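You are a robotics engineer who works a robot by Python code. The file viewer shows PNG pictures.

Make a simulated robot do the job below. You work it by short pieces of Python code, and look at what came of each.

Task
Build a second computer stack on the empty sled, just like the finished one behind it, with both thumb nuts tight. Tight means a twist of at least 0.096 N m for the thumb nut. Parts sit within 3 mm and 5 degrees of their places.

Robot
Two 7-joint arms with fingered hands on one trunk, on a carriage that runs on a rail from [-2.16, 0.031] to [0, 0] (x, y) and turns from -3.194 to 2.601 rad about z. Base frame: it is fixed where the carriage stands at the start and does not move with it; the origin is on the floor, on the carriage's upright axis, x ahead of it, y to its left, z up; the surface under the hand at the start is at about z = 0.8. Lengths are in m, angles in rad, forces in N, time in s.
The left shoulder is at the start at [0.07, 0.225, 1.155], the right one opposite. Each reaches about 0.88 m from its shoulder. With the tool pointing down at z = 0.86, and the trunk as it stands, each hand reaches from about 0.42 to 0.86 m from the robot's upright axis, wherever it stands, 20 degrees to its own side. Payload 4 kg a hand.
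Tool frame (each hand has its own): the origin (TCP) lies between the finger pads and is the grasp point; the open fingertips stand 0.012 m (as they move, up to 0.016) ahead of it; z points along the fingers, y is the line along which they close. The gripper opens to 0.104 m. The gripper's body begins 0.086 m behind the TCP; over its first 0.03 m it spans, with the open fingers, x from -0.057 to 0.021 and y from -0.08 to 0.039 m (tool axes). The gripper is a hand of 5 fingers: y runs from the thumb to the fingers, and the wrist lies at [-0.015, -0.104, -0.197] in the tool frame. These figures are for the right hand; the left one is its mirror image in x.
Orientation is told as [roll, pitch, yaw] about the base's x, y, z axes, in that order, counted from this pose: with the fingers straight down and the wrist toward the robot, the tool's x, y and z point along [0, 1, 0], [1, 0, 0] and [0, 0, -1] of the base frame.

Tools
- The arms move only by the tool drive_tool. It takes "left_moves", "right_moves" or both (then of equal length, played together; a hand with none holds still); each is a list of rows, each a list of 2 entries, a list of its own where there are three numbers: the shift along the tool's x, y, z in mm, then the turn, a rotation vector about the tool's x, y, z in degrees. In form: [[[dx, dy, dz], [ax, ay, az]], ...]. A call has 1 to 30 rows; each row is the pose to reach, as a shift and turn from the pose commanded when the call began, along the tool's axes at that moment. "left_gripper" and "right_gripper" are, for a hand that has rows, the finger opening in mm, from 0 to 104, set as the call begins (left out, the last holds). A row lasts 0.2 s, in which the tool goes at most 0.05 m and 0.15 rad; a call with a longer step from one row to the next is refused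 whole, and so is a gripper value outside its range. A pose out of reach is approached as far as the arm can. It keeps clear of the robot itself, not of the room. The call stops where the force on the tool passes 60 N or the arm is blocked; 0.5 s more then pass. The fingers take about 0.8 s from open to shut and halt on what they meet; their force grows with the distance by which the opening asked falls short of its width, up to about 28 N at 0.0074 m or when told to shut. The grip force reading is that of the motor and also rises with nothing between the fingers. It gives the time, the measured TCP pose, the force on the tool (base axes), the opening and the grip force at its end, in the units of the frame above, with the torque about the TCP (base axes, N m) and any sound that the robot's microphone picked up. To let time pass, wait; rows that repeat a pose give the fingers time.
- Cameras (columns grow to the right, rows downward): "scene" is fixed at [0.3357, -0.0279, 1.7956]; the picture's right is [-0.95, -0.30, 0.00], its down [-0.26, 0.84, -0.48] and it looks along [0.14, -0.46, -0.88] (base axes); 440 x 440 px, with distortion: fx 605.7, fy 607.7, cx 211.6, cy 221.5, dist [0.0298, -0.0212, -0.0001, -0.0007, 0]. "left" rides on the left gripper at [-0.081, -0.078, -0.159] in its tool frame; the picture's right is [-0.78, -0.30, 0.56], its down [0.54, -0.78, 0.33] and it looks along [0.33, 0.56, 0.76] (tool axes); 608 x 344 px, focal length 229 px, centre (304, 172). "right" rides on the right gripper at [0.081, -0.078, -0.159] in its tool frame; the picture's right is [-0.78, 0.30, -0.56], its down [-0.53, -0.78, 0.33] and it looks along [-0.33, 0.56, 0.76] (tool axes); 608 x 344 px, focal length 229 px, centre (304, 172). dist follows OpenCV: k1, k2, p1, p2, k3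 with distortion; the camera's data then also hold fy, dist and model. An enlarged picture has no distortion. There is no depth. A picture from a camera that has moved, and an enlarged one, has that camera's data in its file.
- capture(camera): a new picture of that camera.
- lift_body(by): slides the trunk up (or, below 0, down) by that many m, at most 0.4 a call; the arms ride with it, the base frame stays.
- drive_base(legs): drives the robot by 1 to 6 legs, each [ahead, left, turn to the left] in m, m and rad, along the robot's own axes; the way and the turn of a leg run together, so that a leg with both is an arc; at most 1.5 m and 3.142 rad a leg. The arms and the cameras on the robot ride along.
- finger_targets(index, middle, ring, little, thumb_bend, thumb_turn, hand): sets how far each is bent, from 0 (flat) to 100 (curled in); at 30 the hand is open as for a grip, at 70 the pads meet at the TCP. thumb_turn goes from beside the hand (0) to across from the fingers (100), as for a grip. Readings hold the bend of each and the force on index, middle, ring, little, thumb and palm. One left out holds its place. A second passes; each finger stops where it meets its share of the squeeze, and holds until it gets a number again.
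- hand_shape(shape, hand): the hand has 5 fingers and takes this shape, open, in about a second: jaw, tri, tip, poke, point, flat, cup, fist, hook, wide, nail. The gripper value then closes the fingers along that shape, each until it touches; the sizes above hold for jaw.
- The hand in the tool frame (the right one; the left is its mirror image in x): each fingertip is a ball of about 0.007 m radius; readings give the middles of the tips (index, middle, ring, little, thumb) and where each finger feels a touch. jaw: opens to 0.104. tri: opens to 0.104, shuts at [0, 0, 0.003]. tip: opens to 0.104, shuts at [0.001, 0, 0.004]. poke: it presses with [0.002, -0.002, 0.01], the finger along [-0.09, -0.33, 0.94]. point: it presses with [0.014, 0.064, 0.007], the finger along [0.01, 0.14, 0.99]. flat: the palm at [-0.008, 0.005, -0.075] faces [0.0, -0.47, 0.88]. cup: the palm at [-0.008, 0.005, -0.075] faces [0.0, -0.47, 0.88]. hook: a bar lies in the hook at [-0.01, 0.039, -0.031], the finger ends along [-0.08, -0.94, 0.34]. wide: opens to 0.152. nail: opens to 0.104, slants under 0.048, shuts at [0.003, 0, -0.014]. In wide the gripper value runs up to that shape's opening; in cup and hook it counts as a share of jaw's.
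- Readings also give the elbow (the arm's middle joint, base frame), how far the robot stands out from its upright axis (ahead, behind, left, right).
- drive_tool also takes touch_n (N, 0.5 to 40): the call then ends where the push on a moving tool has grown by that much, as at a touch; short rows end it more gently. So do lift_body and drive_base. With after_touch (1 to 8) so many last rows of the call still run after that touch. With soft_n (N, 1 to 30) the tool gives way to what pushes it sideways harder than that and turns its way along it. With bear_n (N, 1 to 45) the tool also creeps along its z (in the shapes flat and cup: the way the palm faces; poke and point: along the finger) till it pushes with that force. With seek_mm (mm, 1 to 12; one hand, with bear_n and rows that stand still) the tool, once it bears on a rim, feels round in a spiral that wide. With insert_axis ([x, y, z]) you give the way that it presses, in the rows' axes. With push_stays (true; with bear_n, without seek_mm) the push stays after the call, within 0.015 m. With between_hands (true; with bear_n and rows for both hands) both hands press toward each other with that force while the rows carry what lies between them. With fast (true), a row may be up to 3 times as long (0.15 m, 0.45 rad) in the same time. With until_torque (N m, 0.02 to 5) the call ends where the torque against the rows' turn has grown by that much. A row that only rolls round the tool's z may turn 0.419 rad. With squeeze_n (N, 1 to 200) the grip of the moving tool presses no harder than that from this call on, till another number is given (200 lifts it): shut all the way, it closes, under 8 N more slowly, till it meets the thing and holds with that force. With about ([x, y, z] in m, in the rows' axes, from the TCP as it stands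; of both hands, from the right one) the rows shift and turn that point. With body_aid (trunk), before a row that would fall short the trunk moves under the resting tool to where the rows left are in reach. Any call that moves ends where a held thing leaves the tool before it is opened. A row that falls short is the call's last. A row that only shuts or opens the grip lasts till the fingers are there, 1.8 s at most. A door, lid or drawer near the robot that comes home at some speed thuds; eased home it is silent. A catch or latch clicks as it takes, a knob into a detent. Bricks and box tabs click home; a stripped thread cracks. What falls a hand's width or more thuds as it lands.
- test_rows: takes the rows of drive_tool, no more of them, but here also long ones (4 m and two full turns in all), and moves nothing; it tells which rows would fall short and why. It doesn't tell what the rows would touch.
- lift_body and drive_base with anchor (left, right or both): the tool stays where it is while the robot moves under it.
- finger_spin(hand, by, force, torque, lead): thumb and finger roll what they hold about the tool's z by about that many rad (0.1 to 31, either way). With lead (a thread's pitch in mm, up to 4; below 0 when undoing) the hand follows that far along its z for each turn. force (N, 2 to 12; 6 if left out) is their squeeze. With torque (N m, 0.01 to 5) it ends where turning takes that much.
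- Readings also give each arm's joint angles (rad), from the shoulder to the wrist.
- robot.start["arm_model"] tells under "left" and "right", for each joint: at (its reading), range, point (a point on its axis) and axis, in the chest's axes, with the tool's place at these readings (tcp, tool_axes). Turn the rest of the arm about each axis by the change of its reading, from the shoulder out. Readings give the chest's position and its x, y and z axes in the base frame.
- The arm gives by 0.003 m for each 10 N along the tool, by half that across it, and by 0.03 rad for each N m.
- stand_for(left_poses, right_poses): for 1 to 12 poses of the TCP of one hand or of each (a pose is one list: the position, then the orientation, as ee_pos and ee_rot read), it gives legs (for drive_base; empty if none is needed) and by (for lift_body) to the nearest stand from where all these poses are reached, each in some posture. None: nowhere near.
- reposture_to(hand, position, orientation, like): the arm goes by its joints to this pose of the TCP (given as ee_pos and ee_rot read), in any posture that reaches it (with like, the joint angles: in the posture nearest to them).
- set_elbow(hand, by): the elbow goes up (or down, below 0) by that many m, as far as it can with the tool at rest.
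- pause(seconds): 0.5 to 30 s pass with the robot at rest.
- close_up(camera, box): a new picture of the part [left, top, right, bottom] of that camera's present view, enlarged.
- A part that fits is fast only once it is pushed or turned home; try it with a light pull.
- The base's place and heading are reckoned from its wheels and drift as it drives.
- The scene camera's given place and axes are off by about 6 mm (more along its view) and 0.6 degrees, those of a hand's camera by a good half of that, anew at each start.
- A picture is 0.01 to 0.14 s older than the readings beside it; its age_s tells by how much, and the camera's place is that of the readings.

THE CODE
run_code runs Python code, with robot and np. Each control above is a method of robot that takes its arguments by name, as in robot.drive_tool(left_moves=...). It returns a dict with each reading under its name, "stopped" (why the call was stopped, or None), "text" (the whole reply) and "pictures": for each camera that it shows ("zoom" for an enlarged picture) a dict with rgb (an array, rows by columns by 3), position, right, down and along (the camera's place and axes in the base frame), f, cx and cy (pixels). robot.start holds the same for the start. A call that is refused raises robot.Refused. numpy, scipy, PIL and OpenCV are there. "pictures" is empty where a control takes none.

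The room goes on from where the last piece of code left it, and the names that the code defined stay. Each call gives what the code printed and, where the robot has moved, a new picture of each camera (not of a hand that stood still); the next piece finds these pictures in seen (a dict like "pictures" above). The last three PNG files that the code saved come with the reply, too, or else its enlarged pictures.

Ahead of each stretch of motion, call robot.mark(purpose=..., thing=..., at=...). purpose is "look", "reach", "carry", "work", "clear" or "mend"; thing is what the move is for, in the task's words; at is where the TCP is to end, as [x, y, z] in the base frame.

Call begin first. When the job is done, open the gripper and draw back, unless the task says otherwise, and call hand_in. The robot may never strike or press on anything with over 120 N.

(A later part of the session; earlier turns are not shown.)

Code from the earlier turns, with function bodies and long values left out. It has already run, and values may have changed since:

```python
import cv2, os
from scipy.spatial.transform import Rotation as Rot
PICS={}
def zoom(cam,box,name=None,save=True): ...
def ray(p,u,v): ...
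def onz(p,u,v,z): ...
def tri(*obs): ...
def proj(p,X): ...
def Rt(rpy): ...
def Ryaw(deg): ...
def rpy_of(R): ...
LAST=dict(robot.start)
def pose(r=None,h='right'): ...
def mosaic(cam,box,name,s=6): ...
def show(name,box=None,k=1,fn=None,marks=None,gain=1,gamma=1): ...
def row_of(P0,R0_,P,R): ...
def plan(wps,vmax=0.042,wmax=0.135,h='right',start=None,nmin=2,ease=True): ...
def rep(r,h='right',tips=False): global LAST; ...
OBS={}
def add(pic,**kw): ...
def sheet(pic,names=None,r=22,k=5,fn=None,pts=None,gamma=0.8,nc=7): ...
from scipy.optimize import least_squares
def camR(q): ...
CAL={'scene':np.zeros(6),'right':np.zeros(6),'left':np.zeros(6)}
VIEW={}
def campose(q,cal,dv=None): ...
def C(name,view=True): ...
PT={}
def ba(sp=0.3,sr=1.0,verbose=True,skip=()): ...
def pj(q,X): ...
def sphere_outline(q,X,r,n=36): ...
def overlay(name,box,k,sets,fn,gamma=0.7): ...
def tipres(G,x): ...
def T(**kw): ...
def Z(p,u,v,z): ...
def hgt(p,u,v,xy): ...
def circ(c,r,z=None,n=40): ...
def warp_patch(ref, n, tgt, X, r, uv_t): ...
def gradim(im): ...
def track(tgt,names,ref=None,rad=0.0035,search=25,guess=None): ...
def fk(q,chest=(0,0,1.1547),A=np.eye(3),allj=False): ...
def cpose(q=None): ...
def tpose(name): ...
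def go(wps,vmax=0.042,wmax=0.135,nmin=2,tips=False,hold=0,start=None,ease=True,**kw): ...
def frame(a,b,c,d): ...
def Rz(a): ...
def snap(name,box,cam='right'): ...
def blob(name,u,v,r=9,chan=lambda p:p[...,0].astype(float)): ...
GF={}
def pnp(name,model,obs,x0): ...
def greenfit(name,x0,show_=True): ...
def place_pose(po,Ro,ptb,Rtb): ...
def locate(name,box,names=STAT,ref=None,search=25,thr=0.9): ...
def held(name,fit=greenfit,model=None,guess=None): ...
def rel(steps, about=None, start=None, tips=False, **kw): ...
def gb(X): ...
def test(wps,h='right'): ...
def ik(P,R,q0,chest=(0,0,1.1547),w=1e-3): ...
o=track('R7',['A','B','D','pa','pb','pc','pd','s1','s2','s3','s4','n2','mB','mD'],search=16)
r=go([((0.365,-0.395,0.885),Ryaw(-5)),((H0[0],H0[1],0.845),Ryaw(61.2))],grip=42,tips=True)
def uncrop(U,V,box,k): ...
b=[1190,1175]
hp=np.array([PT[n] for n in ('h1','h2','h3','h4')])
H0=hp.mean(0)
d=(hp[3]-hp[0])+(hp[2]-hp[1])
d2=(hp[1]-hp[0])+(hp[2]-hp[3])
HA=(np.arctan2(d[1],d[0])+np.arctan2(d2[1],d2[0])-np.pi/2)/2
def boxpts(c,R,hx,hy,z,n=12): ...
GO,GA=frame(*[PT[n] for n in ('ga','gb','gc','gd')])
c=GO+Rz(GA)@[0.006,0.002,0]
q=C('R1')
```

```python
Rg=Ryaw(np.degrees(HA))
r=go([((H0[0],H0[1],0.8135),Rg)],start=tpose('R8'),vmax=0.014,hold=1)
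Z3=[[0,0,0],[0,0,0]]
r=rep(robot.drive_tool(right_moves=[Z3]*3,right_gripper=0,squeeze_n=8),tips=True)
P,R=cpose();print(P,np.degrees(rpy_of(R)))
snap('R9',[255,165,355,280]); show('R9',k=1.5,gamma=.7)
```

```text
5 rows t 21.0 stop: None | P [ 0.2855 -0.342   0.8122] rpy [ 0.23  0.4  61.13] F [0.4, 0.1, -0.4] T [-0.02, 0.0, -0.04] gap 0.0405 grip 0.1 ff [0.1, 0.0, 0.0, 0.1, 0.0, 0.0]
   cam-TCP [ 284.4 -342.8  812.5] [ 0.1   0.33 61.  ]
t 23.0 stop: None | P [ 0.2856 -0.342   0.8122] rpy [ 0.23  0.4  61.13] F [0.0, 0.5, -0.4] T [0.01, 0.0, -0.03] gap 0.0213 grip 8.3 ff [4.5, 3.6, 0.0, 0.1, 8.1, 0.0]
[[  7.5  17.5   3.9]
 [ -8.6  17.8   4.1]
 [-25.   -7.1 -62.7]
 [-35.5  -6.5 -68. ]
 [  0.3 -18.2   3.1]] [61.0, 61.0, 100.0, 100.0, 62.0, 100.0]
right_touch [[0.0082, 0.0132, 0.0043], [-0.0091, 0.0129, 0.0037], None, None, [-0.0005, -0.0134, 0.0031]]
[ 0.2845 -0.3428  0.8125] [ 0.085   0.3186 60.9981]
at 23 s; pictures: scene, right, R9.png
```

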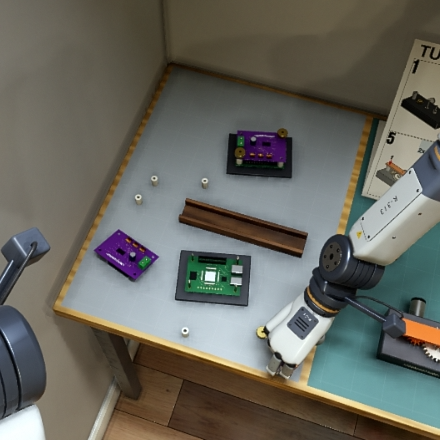

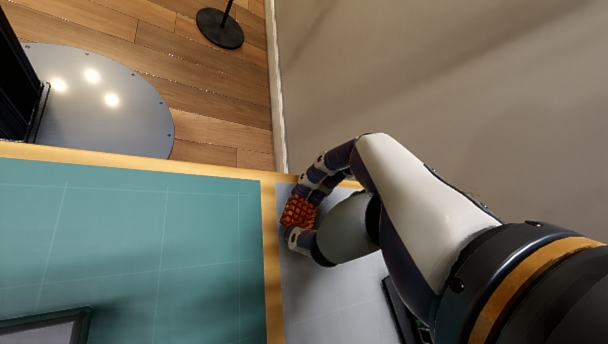

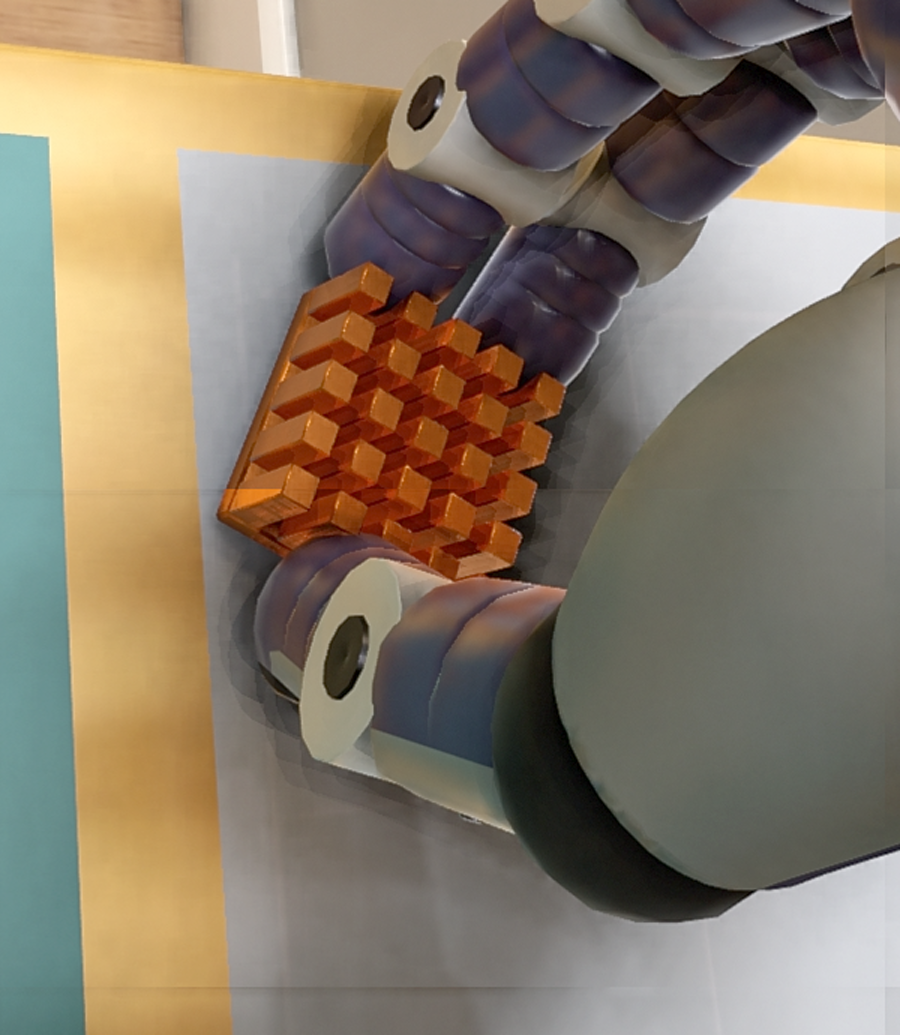

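```python
SO,SA=frame(*[PT[n] for n in 'ABCD'])
x=(np.r_[SO[:2],PT['A'][2]-0.023],Rz(SA)); GX=pnp('R7',GF,greenfit('R7',x),x)
CH=GX[0]+Rz(SA)@[0.0059,0.003,0]; print(CH)
P,R=cpose(); Rh=Ryaw(np.degrees(SA))
robot.mark(purpose='carry',thing='heat sink',at=[float(CH[0]),float(CH[1]),0.8295])
r=go([(P+[0.002,0,0.03],R),((0.36,-0.385,0.878),Ryaw(40)),((CH[0]-0.006,CH[1]+0.002,0.87),Ryaw(15)),((CH[0],CH[1],0.8385),Rh)],tips=True,hold=1)
snap('R10',[100,60,440,344]); show('R10',k=.8,gamma=.7)
```

```text
pnp rms 0.15 {}
[ 0.4593 -0.4398  0.8156]
10 rows t 25.5 stop: None | P [ 0.4606 -0.4363  0.8391] rpy [ 0.17  0.   12.72] F [1.3, -0.3, -0.8] T [0.02, -0.02, 0.01] gap 0.0213 grip 8.1 ff [4.3, 3.6, 0.0, 0.0, 8.0, 0.0]
[[  7.5  17.5   3.9]
 [ -8.6  17.8   4.1]
 [-25.5  -5.3 -64.4]
 [-37.3  -5.9 -70.6]
 [  0.3 -18.2   3.1]] [61.0, 61.0, 100.0, 100.0, 62.0, 100.0]
right_touch [[0.0079, 0.0129, 0.0038], [-0.0086, 0.0136, 0.0038], None, None, [0.0001, -0.0127, 0.0028]]
   cam-TCP [ 461.6 -436.6  839.3] [ 0.17  0.08 12.77]
at 26 s; pictures: scene, right, R10.png
```

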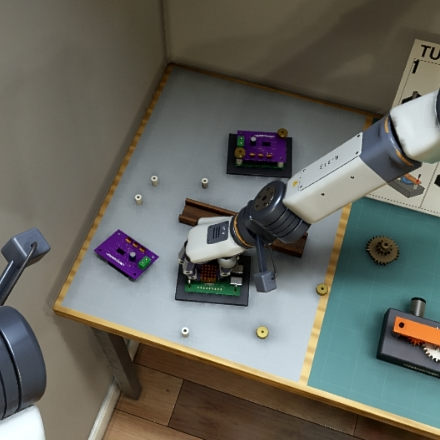

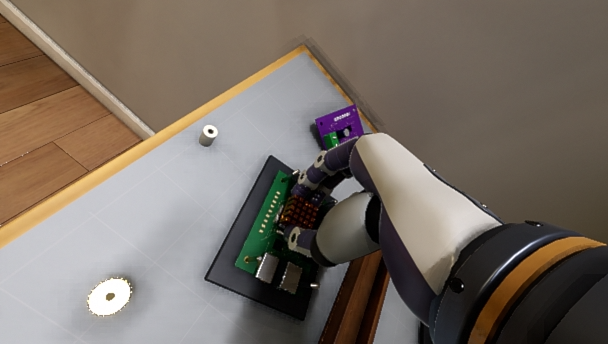

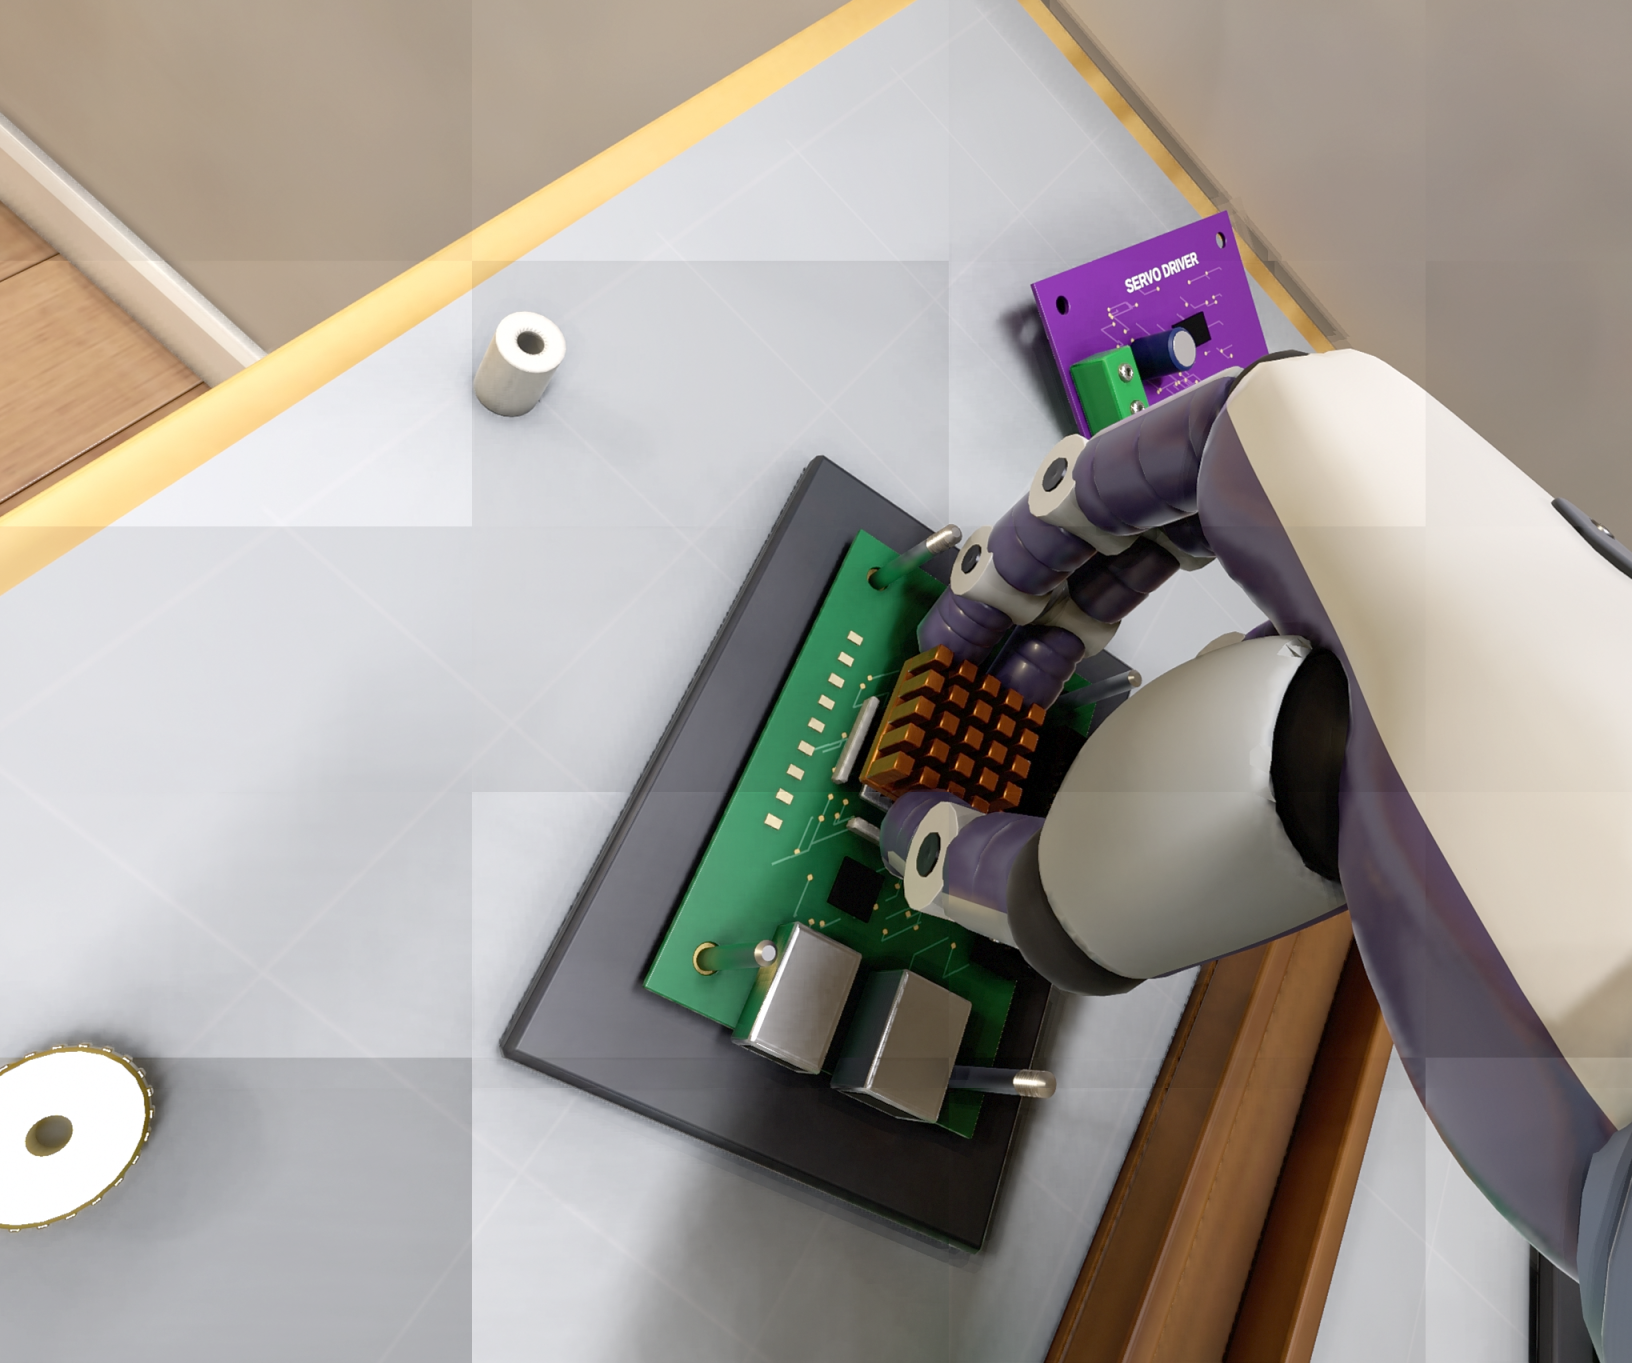

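```python
o=track('R10',['s4','n1','pc','pd','cap'],search=20)
for n in 'ABCD': o[n]=None
add('R10',**{k:o[k] for k in o if k in ('s4','n1','pc','pd')})
ba(sp=0.6,sr=1.2,verbose=False); print(VIEW['R10'])
for n in 'ABCD': o[n]=pj(C('R10'),PT[n])[0]
sheet('R10',pts=o,r=24,k=4,nc=5)
HM={(i,j):np.array([i*0.0056,j*0.0056,0]) for i in range(-2,3) for j in range(-2,3)}
P8,R8=cpose(PICS['R9']); hp_t=R8.T@(H0-P8); hR_t=R8.T@Rz(HA); print(hp_t*1e3)
P,R=tpose('R10');q=C('R10')
bx=[1060,790,1330,1040]
overlay('R10',bx,4,[pj(q,np.array(list(HM.values()))@(R@hR_t).T+P+R@hp_t)],'o0.png',gamma=.55)
```

```text
s4 0.99 R0 [662.8 428.4] d [-3.3 -4.1]
n1 0.98 R0 [  61.1 1418.3] d [-7.  -6.6]
pc 0.95 R0 [1328.1  381.1] d [-1.8 -3.1]
pd 0.84 R3 [1525.   301.1] d [-1.7 -0.8]
cap 0.88 S0 [1480.8  437.8] d [-1.4  0.2]
cost 34.9 scene [-1.41 -2.52  1.52  0.63  7.23 -6.22] right [-1.33 -0.99 -8.03 -2.43  1.46 -3.64] sd [0.44 0.47 0.75 1.6  1.03 2.04]
[-0.0473 -0.4983  0.0803 -0.3839 -0.0702  0.9421]
[-1.0025  1.0398 -1.242 ]
at 26 s; pictures: sheet_R10.png, o0.png
```

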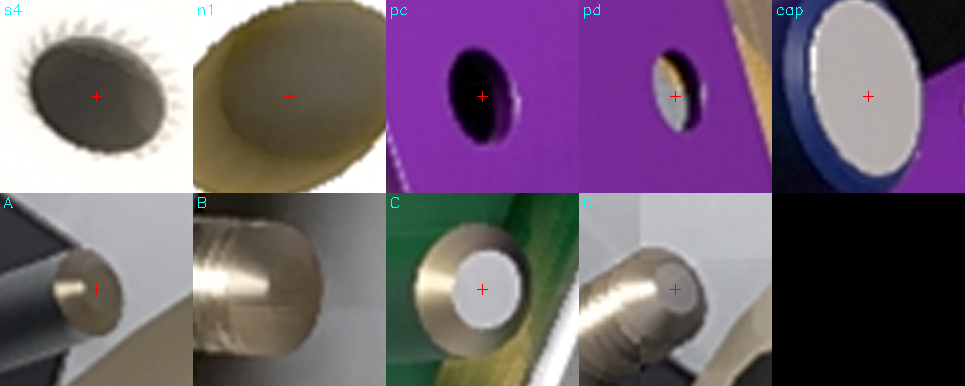

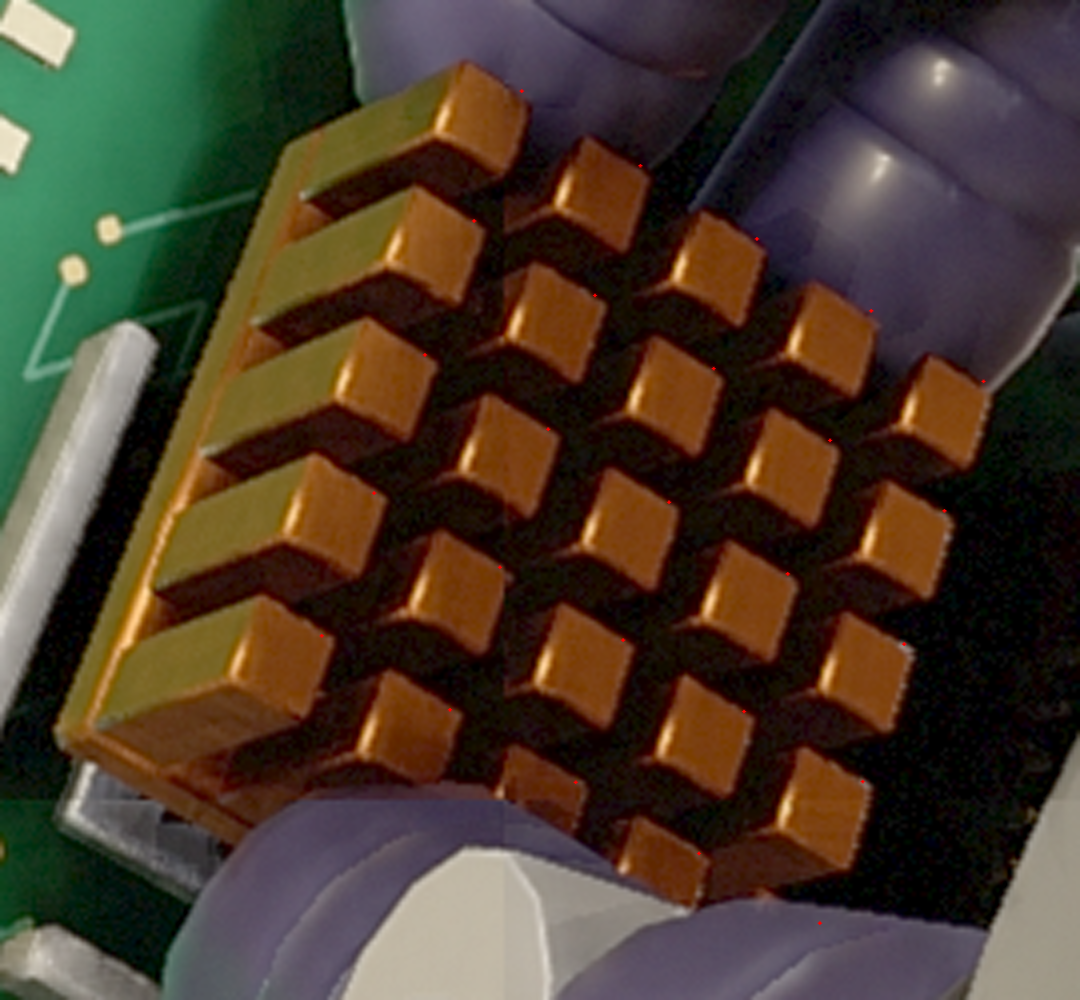

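```python
ob={(2,2):(484,121),(2,-2):(944,413),(-2,2):(281,658),(-1,-2):(825,810),(0,0):(629,529),(2,0):(717,269),(0,2):(386,382),(0,-2):(866,675),(1,1):(556,322),(-1,0):(583,666)}
ob={k:uncrop(*v,bx,4) for k,v in ob.items()}
add('R10',C=o['C']+[1.3,0.2],D=o['D']+[0.2,-.3])
ba(sp=0.6,sr=1.2,verbose=False)
P,R=tpose('R10');q=C('R10')
x=pnp('R10',HM,ob,(P+R@hp_t,R@hR_t))
print('in tool',R.T@(x[0]-P)*1e3,'tilt',Rot.from_matrix(Rz(SA).T@x[1]).as_euler('xyz',degrees=True))
SO,SA=frame(*[PT[n] for n in 'ABCD'])
g=(np.r_[SO[:2],PT['A'][2]-0.023],Rz(SA))
obg=greenfit('R10',g);print(obg.keys())
dd=np.array([Z('R10',*obg[n],g[0][2]+(0.0004 if int(n[1:])<8 else 0))-(g[0]+g[1]@GF[n]) for n in obg]);print((dd*1e3).round(2))
CH=g[0]+np.median(dd,0)*[1,1,0]+Rz(SA)@[0.0059,0.003,0]
print('chip',CH,'sink',x[0],'off',(x[0]-CH)*1e3)
for z in (-1.2,):
    c=np.mean([onz(q,ob[k][0]+.5,ob[k][1]+.5,P[2]-z*1e-3)-Rz(SA)@HM[k] for k in ob],0);print(c,(c-CH)*1e3)
overlay('R10',[1000,760,1350,1100],3,[pj(q,boxpts(x[0],x[1],.013,.013,-0.013)),pj(q,boxpts(CH,Rz(SA),.009,.009,0.0015)),pj(q,boxpts(CH,Rz(SA),.015,.015,0.004,n=21))],'o0.png',gamma=.55)
```

```text
cost 35.2 scene [-1.51 -2.6   1.53  0.55  7.32 -6.26] right [-1.34 -0.98 -8.03 -2.4   1.53 -3.64] sd [0.43 0.47 0.75 1.59 1.02 2.03]
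pnp rms 0.22 {}
in tool [-0.6646  0.0216  0.2759] tilt [-0.3916  0.9398  0.2257]
dict_keys(['f0', 'f1', 'f2', 'f3', 'f4', 'f5', 'f6', 'f7', 'f8', 'f9', 'f11', 'f13', 'f14', 'f16', 'f18'])
[[-0.09  0.74  0.4 ]
 [-0.04  0.72  0.4 ]
 [-0.04  0.8   0.4 ]
 [-0.    0.78  0.4 ]
 [ 0.03  0.83  0.4 ]
 [ 0.14  0.81  0.4 ]
 [ 0.1   0.82  0.4 ]
 [ 0.14  0.82  0.4 ]
 [ 0.63  0.46  0.  ]
 [ 0.05  0.37  0.  ]
 [-0.12 -0.55  0.  ]
 [-0.24  0.58  0.  ]
 [-0.25  0.59  0.  ]
 [-0.2   0.81  0.  ]
 [-0.14  0.72  0.  ]]
chip [ 0.4593 -0.4394  0.8165] sink [ 0.4618 -0.4377  0.839 ] off [ 2.4887  1.7315 22.57  ]
[ 0.4609 -0.4371  0.8405] [ 1.5654  2.3183 24.0476]
at 26 s; pictures: o0.png
```

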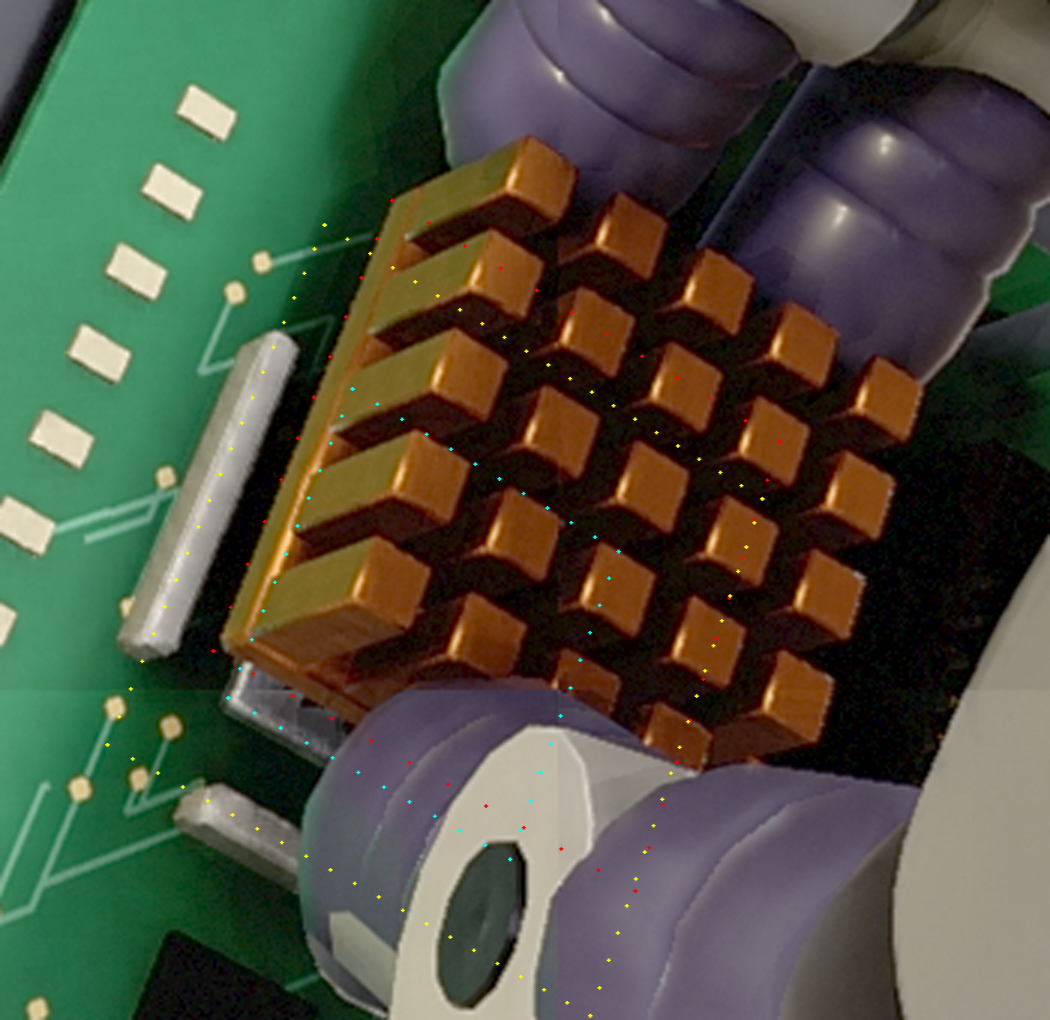

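```python
hp_t,hR_t=R.T@(x[0]-P),R.T@x[1]
GLAND={n:g[0]+np.median(dd,0)*[1,1,0]+g[1]@GF[n]+[0,0,0.0004 if int(n[1:])<8 else 0] for n in GF if n[0]=='f'}
r=rel([((-1.6,-1.1,-2),(0,0,-.15)),((-2.5,-1.7,-4.5),(0,0,-.25)),((-2.5,-1.7,-4.5),(0,0,-.25))])
def quickloc(name,box,land,rs,sp=1.0,sr=1.5,extra=None):
    # camera pose of one view from known blob landmarks, with the stated pose as a prior
    if box is not None: snap(name,box)
    q=PICS[name];VIEW.pop(name,None);ob=dict(extra or {})
    for it in range(2):
        c=C(name)
        for n,X in land.items():
            if extra and n in extra: continue
            uv=pj(c,X)[0]
            try: b=blob(name,*uv,r=rs(n))
            except Exception: b=None
            if b is not None and np.linalg.norm(b-uv)<(12 if it==0 else 2.5): ob[n]=b
            else: ob.pop(n,None)
        ns=list(ob);X=np.array([land[n] for n in ns]);U=np.array([ob[n] for n in ns])
        def f(v):
            p,R=campose(q,CAL['right'],v);Y=(X-p)@R
            return np.r_[((Y[:,:2]/Y[:,2:]*q['f']+[q['cx']-.5,q['cy']-.5])-U).ravel()/0.7,v[:3]/sp,v[3:]/sr]
        s=least_squares(f,np.zeros(6),loss='soft_l1',f_scale=1.5);VIEW[name]=s.x
    print(name,len(ns),'landmarks, view',s.x.round(2),'rms %.2f'%np.sqrt(np.mean((f(s.x)[:-6]*.7)**2)))
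    return tpose(name)
rsG=lambda n:17 if int(n[1:])<8 else 8
vis=['f0','f1','f2','f3','f4','f5','f6','f7','f13','f14','f17','f18']
P,R=quickloc('R11',[235,165,335,275],{n:GLAND[n] for n in vis},lambda n:17 if int(n[1:])<8 else 8)
print('off',(P+R@hp_t-CH)*1e3,Rot.from_matrix(Rz(SA).T@R@hR_t).as_euler('xyz',degrees=True))
q=C('R11')
overlay('R11',[130,130,540,520],2.5,[pj(q,np.array(list(HM.values()))@(R@hR_t).T+P+R@hp_t),pj(q,np.array([GLAND[n] for n in vis])),pj(q,boxpts(CH,Rz(SA),.015,.015,0.004,n=21))],'o0.png',gamma=.55)
```

```text
t 26.3 stop: None | P [ 0.4581 -0.4366  0.8345] rpy [ 0.29  0.11 12.32] F [-0.5, -0.2, 0.1] T [-0.02, 0.02, 0.01] gap 0.0212 grip 8.0 ff [4.2, 3.9, 0.1, 0.1, 8.0, 0.0]
right_touch [[0.0078, 0.0126, 0.0031], [-0.0089, 0.0137, 0.0041], None, None, [-0.0003, -0.0131, 0.0031]]
   cam-TCP [ 458.2 -439.   835.6] [ 0.16  0.   12.39] moved [-3.5 -2.4 -3.7]
R11 10 landmarks, view [-0.62  1.15  0.39  0.37 -0.    0.71] rms 0.52
off [-1.5936  1.0784 19.202 ] [-0.3581  0.869  -0.2265]
at 26 s; pictures: scene, right, o0.png
```

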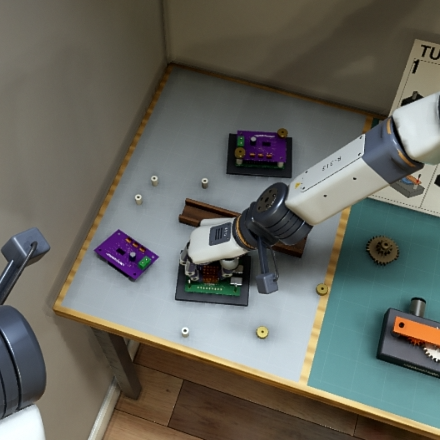

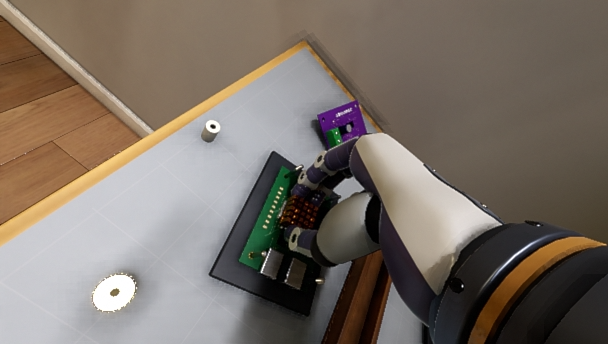

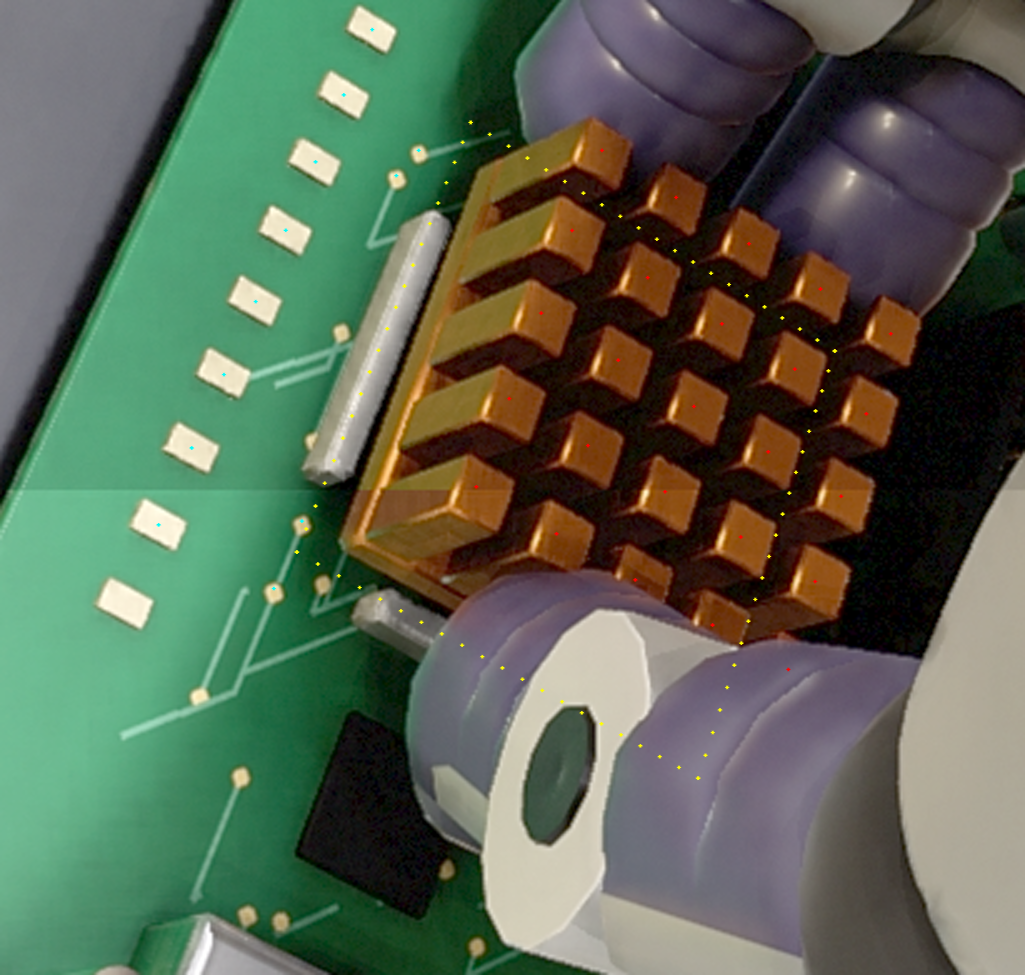

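```python
def sparse(name,pts,cam='right',s=6):
    # full-frame 6x picture, filled only with tiles centred on the given base points
    base=robot.capture(camera=cam)['pictures'][cam]
    W,H=(440,440) if cam=='scene' else (608,344)
    f=base['f']*s
    q={k:base[k] for k in ('position','right','down','along')}
    q.update(f=f,cx=base['cx']*s,cy=base['cy']*s,cam=cam,tips=np.array(LAST['right_fingertips']))
    q['rgb']=cv2.resize(base['rgb'],None,fx=s,fy=s,interpolation=cv2.INTER_CUBIC)
    if cam=='right': q['tcp']=cpose(q)
    PICS[name]=q;VIEW.pop(name,None)
    tw,th=W/s,H/s;done=[]
    for X in pts:
        if (np.array(X)-q['position'])@q['along']<0.02: continue
        u,v=pj(C(name),X)[0]/s
        if not(0<u<W and 0<v<H): continue
        if any(x0+14<u<x0+tw-14 and y0+14<v<y0+th-14 for x0,y0 in done): continue
        x0=min(max(u-tw/2,0),W-tw);y0=min(max(v-th/2,0),H-th);done.append((x0,y0))
        p=robot.close_up(camera=cam,box=[x0,y0,x0+tw,y0+th])['pictures']['zoom']
        k=f/p['f'];M=np.array([[k,0,q['cx']-k*p['cx']],[0,k,q['cy']-k*p['cy']]])
        sz=(W*s,H*s)
        w=cv2.warpAffine(p['rgb'],M,sz,flags=cv2.INTER_CUBIC,borderMode=cv2.BORDER_REPLICATE)
        m=cv2.warpAffine(np.ones(p['rgb'].shape[:2],np.uint8),M,sz,flags=cv2.INTER_NEAREST)>0
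        q['rgb'][m]=w[m]
    return q
add('R10',A=o['A'],B=o['B']+[0.8,0])
def fitview(name,ob,land=None,sp=0.8,sr=1.3):
    q=PICS[name];land={**PT,**(land or {})}
    ns=list(ob);X=np.array([land[n] for n in ns]);U=np.array([ob[n] for n in ns])
    def f(v):
        p,R=campose(q,CAL['right'],v);Y=(X-p)@R
        return np.r_[((Y[:,:2]/Y[:,2:]*q['f']+[q['cx']-.5,q['cy']-.5])-U).ravel()/0.7,v[:3]/sp,v[3:]/sr]
    s=least_squares(f,np.zeros(6),loss='soft_l1',f_scale=1.5);VIEW[name]=s.x
    e=f(s.x)[:-6].reshape(-1,2)*.7
    print(name,len(ns),'landmarks, view',s.x.round(2),'rms %.2f'%np.sqrt(np.mean(e**2)),{n:x.round(1).tolist() for n,x in zip(ns,e) if abs(x).max()>1.5})
    return tpose(name)
nm=['s4','n1','pc','pd','C','D','B']
sparse('R11',[PT[n] for n in nm]+[CH+[0,0,.01]])
o=track('R11',nm,ref='R10',rad=0.0028)
P,R=fitview('R11',o)
print('off',(P+R@hp_t-CH)*1e3,Rot.from_matrix(Rz(SA).T@R@hR_t).as_euler('xyz',degrees=True))
```

```text
s4 0.99 R10 [1277.8  760.2] d [6.3 4.2]
n1 1.00 R10 [ 688.8 1753.4] d [10.6  8. ]
pc 0.98 R10 [1941.8  716.5] d [5.9 1.9]
pd 0.99 R10 [2135.9  636.5] d [5.2 0.5]
C 0.97 R10 [1588.6 1522.1] d [8.3 5.4]
D 0.98 R10 [1815.2  995.8] d [6.7 3.5]
B 0.96 R10 [1941.4 1686.6] d [7.5 5.4]
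R11 7 landmarks, view [ 0.36  1.09 -0.29  0.54  1.83 -0.86] rms 0.32 {}
off [-1.0251  0.8848 18.3276] [-0.3265  0.9694 -0.316 ]
at 26 s; pictures: 419_zoom.png, 420_zoom.png, 421_zoom.png
```

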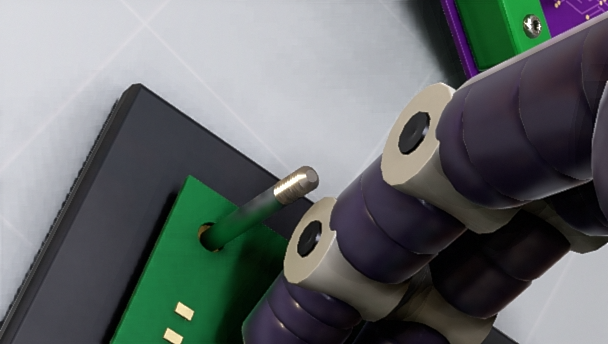

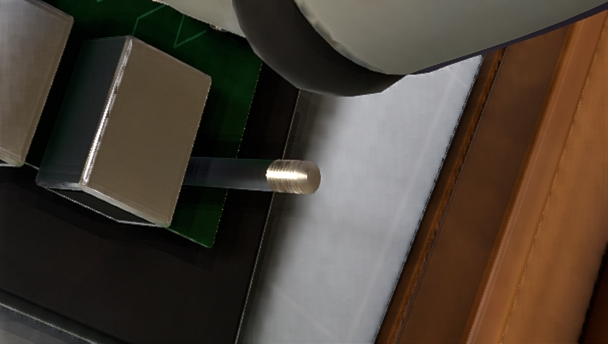

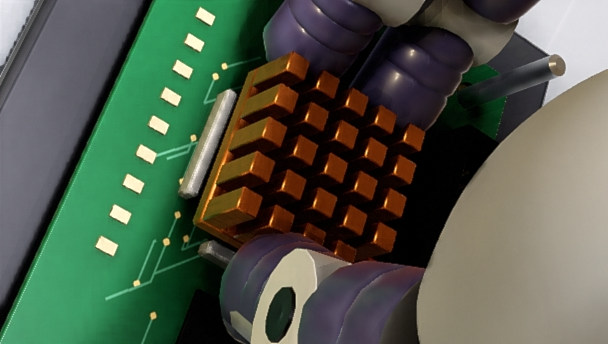

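```python
r=rel([((1.1,-0.8,-z),(0,-0.4,0.2)) for z in (0.8,1.8,2.8,3.8,4.8,5.6,6.4)],touch_n=3,tips=True)
sparse('R12',[PT[n] for n in nm]+[CH+[0,0,.01]])
o=track('R12',nm,ref='R10',rad=0.0028)
P,R=fitview('R12',o)
print('off',(P+R@hp_t-CH)*1e3,Rot.from_matrix(Rz(SA).T@R@hR_t).as_euler('xyz',degrees=True))
q=C('R12')
overlay('R12',[1560,1120,1950,1470],2.5,[pj(q,np.array(list(HM.values()))@(R@hR_t).T+P+R@hp_t)],'o0.png',gamma=.55)
```

```text
t 28.1 stop: stopped in row 7 (right hand): the force on the tool changed by as much as was asked; the commanded pose now lies on the row's line, as far along as the tool got | P [ 0.4596 -0.4377  0.8286] rpy [ 0.29 -0.46 12.89] F [0.5, 0.2, 2.6] T [0.0, 0.0, 0.0] gap 0.0209 grip 8.8 ff [4.2, 4.6, 0.0, 0.0, 8.5, 0.0]
[[  7.5  17.5   3.9]
 [ -8.6  17.8   4.1]
 [-24.7  -4.1 -65.9]
 [-37.3  -5.9 -70.6]
 [  0.3 -18.2   3.1]] [62.0, 62.0, 100.0, 100.0, 63.0, 100.0]
right_touch [[0.0077, 0.0132, 0.0042], [-0.0093, 0.0129, 0.0057], None, None, [0.0005, -0.0136, 0.0029]]
   cam-TCP [ 460.7 -439.5  830.1] [ 0.16 -0.49 12.79] moved [ 2.6 -0.5 -5.5]
s4 0.99 R10 [1274.4  742.1] d [ 5.6 -0.6]
n1 1.00 R10 [ 646.3 1761.2] d [ 9.3 -3.8]
pc 0.99 R10 [1950.   710.9] d [ 4.4 -0.2]
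pd 0.98 R10 [2145.1  634.8] d [ 3.9 -0.5]
C 0.98 R10 [1589.2 1524.8] d [ 4.9 -2. ]
D 0.98 R10 [1823.4  987. ] d [ 4.1 -0.6]
B 0.96 R10 [1953.3 1698. ] d [ 3.6 -1.1]
R12 7 landmarks, view [-0.25  0.3   0.02  0.17  1.73  0.81] rms 0.23 {}
off [ 1.0756 -0.3259 13.1513] [-0.3455  0.4719  0.1852]
at 28 s; pictures: scene, right, o0.png
```

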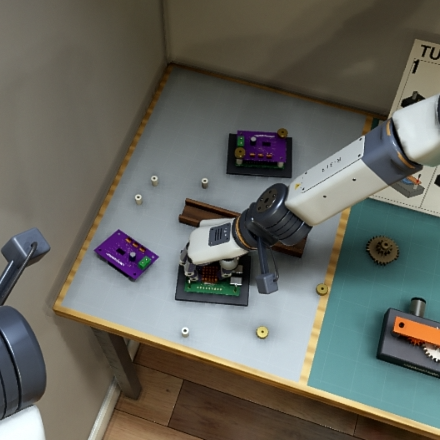

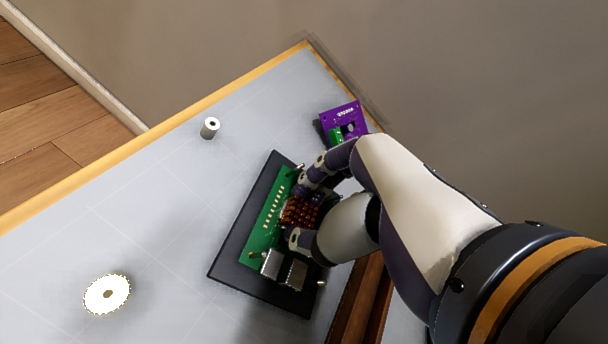

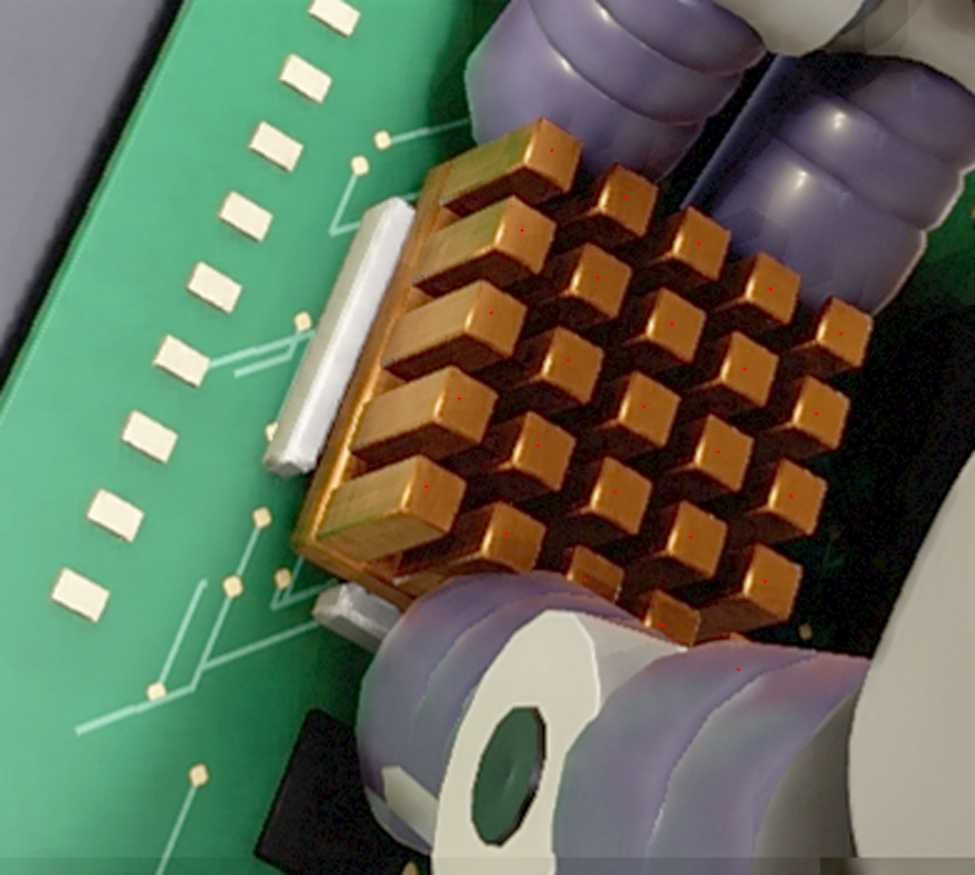

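```python
CMD=(P-np.array([0.0009,0.0011,0.0003]),R.copy())
def apply_row(Cc,row):
    return Cc[0]+Cc[1]@np.array(row[0])*1e-3, Cc[1]@Rot.from_rotvec(np.radians(row[1])).as_matrix()
def drive(rows,tips=False,**kw):
    global CMD
    if 'grip' in kw: kw['right_gripper']=kw.pop('grip')
    r=robot.drive_tool(right_moves=rows,**kw)
    print(len(rows),'rows',end=' ');rep(r,'right',tips)
    Pc,Rc=cpose(); Pm,Rm=pose()
    Pa=(2*Pc+Pm+[0.0005,-0.0008,0.0004])/3
    if r['stopped'] or 'bear_n' in kw or 'soft_n' in kw: CMD=(Pa,Rc)
    else:
        Cn=apply_row(CMD,rows[-1]); e=Pa-Cn[0]; w=Rot.from_matrix(Rc@Cn[1].T).as_rotvec()
        print('   err',(e*1e3).round(1),np.degrees(w).round(2),end='')
        CMD=(Cn[0]+0.2*e,Rot.from_rotvec(0.2*w).as_matrix()@Cn[1])
    print('   cam-TCP',(Pc*1e3).round(1),np.degrees(rpy_of(Rc)).round(2))
    return r
def go(wps,vmax=0.042,wmax=0.135,nmin=2,hold=0,pre=0,start=None,ease=True,**kw):
    rows=plan(wps,vmax,wmax,'right',start=start or CMD,nmin=nmin,ease=ease)
    return drive([Z3]*pre+rows+[rows[-1]]*hold,**kw)
def rel(steps,about=None,**kw):
    P,R=CMD; rows=[]
    for s in steps:
        d,w=(s if len(s)==2 else (s,(0,0,0)))
        Q=Rot.from_rotvec(np.radians(w)).as_matrix(); c=P if about is None else np.array(about)
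        rows.append(row_of(P,R,c+Q@(P-c)+np.array(d,float)*1e-3,Q@R))
    return drive(rows,**kw)
TZ=PT['s4'][2]-0.019; print('table',TZ,PT['s4'])
robot.mark(purpose='clear',thing='heat sink',at=[0.46,-0.44,0.865])
r=rel([(0,0,0.5),(0,0,3),(0,0,16),(0,3,36)],grip=34,tips=True)
s=PT['s4']
robot.mark(purpose='reach',thing='spacer',at=[float(s[0]),float(s[1]),float(s[2]-0.001)])
r=go([((0.464,-0.39,0.868),Ryaw(12)),((s[0],s[1]-0.003,0.85),Ryaw(12)),((s[0],s[1],s[2]+0.002),Ryaw(12))],vmax=0.035,hold=1)
nm=['s4','n1','pc','pd','A','B','C','D']
sparse('R13',[PT[n] for n in nm]+[CH+[0,0,.01]])
show('R13',box=[1400,800,2900,2064],k=.8,gamma=.7)
snap('S13',[176,238,256,310],'scene'); show('S13',k=2,gamma=.7)
```

```text
table 0.8006843091933705 [ 0.4693 -0.3323  0.8197]
4 rows t 30.1 stop: None | P [ 0.4596 -0.4376  0.8653] rpy [ 0.29 -0.46 12.89] F [-0.8, 0.5, 0.3] T [-0.03, 0.02, -0.01] gap 0.0325 grip 0.1 ff [0.1, 0.0, 0.0, 0.1, 0.0, 0.1]
[[  8.9  23.6   4.5]
 [ -8.1  24.    3.5]
 [-25.   -6.9 -56.1]
 [-35.6  -7.5 -63.7]
 [  0.1 -24.6   2.7]] [57.0, 57.0, 95.0, 96.0, 58.0, 100.0]
   err [ 0.5 -1.   0.6] [ 0.02  0.01 -0.13]   cam-TCP [ 459.8 -438.   866.4] [ 0.21 -0.4  12.71]
7 rows t 31.8 stop: None | P [ 0.4675 -0.3317  0.8214] rpy [ 0.06  0.11 12.09] F [0.6, 0.5, -0.8] T [-0.03, 0.01, 0.03] gap 0.0325 grip 0.0 ff [0.0, 0.0, 0.1, 0.1, 0.0, 0.0]
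   err [-1.6 -1.   0.6] [-0.09 -0.03  0.09]   cam-TCP [ 467.6 -333.7  822.5] [-0.09 -0.01 12.09]
at 32 s; pictures: scene, right, R13.png, S13.png
```

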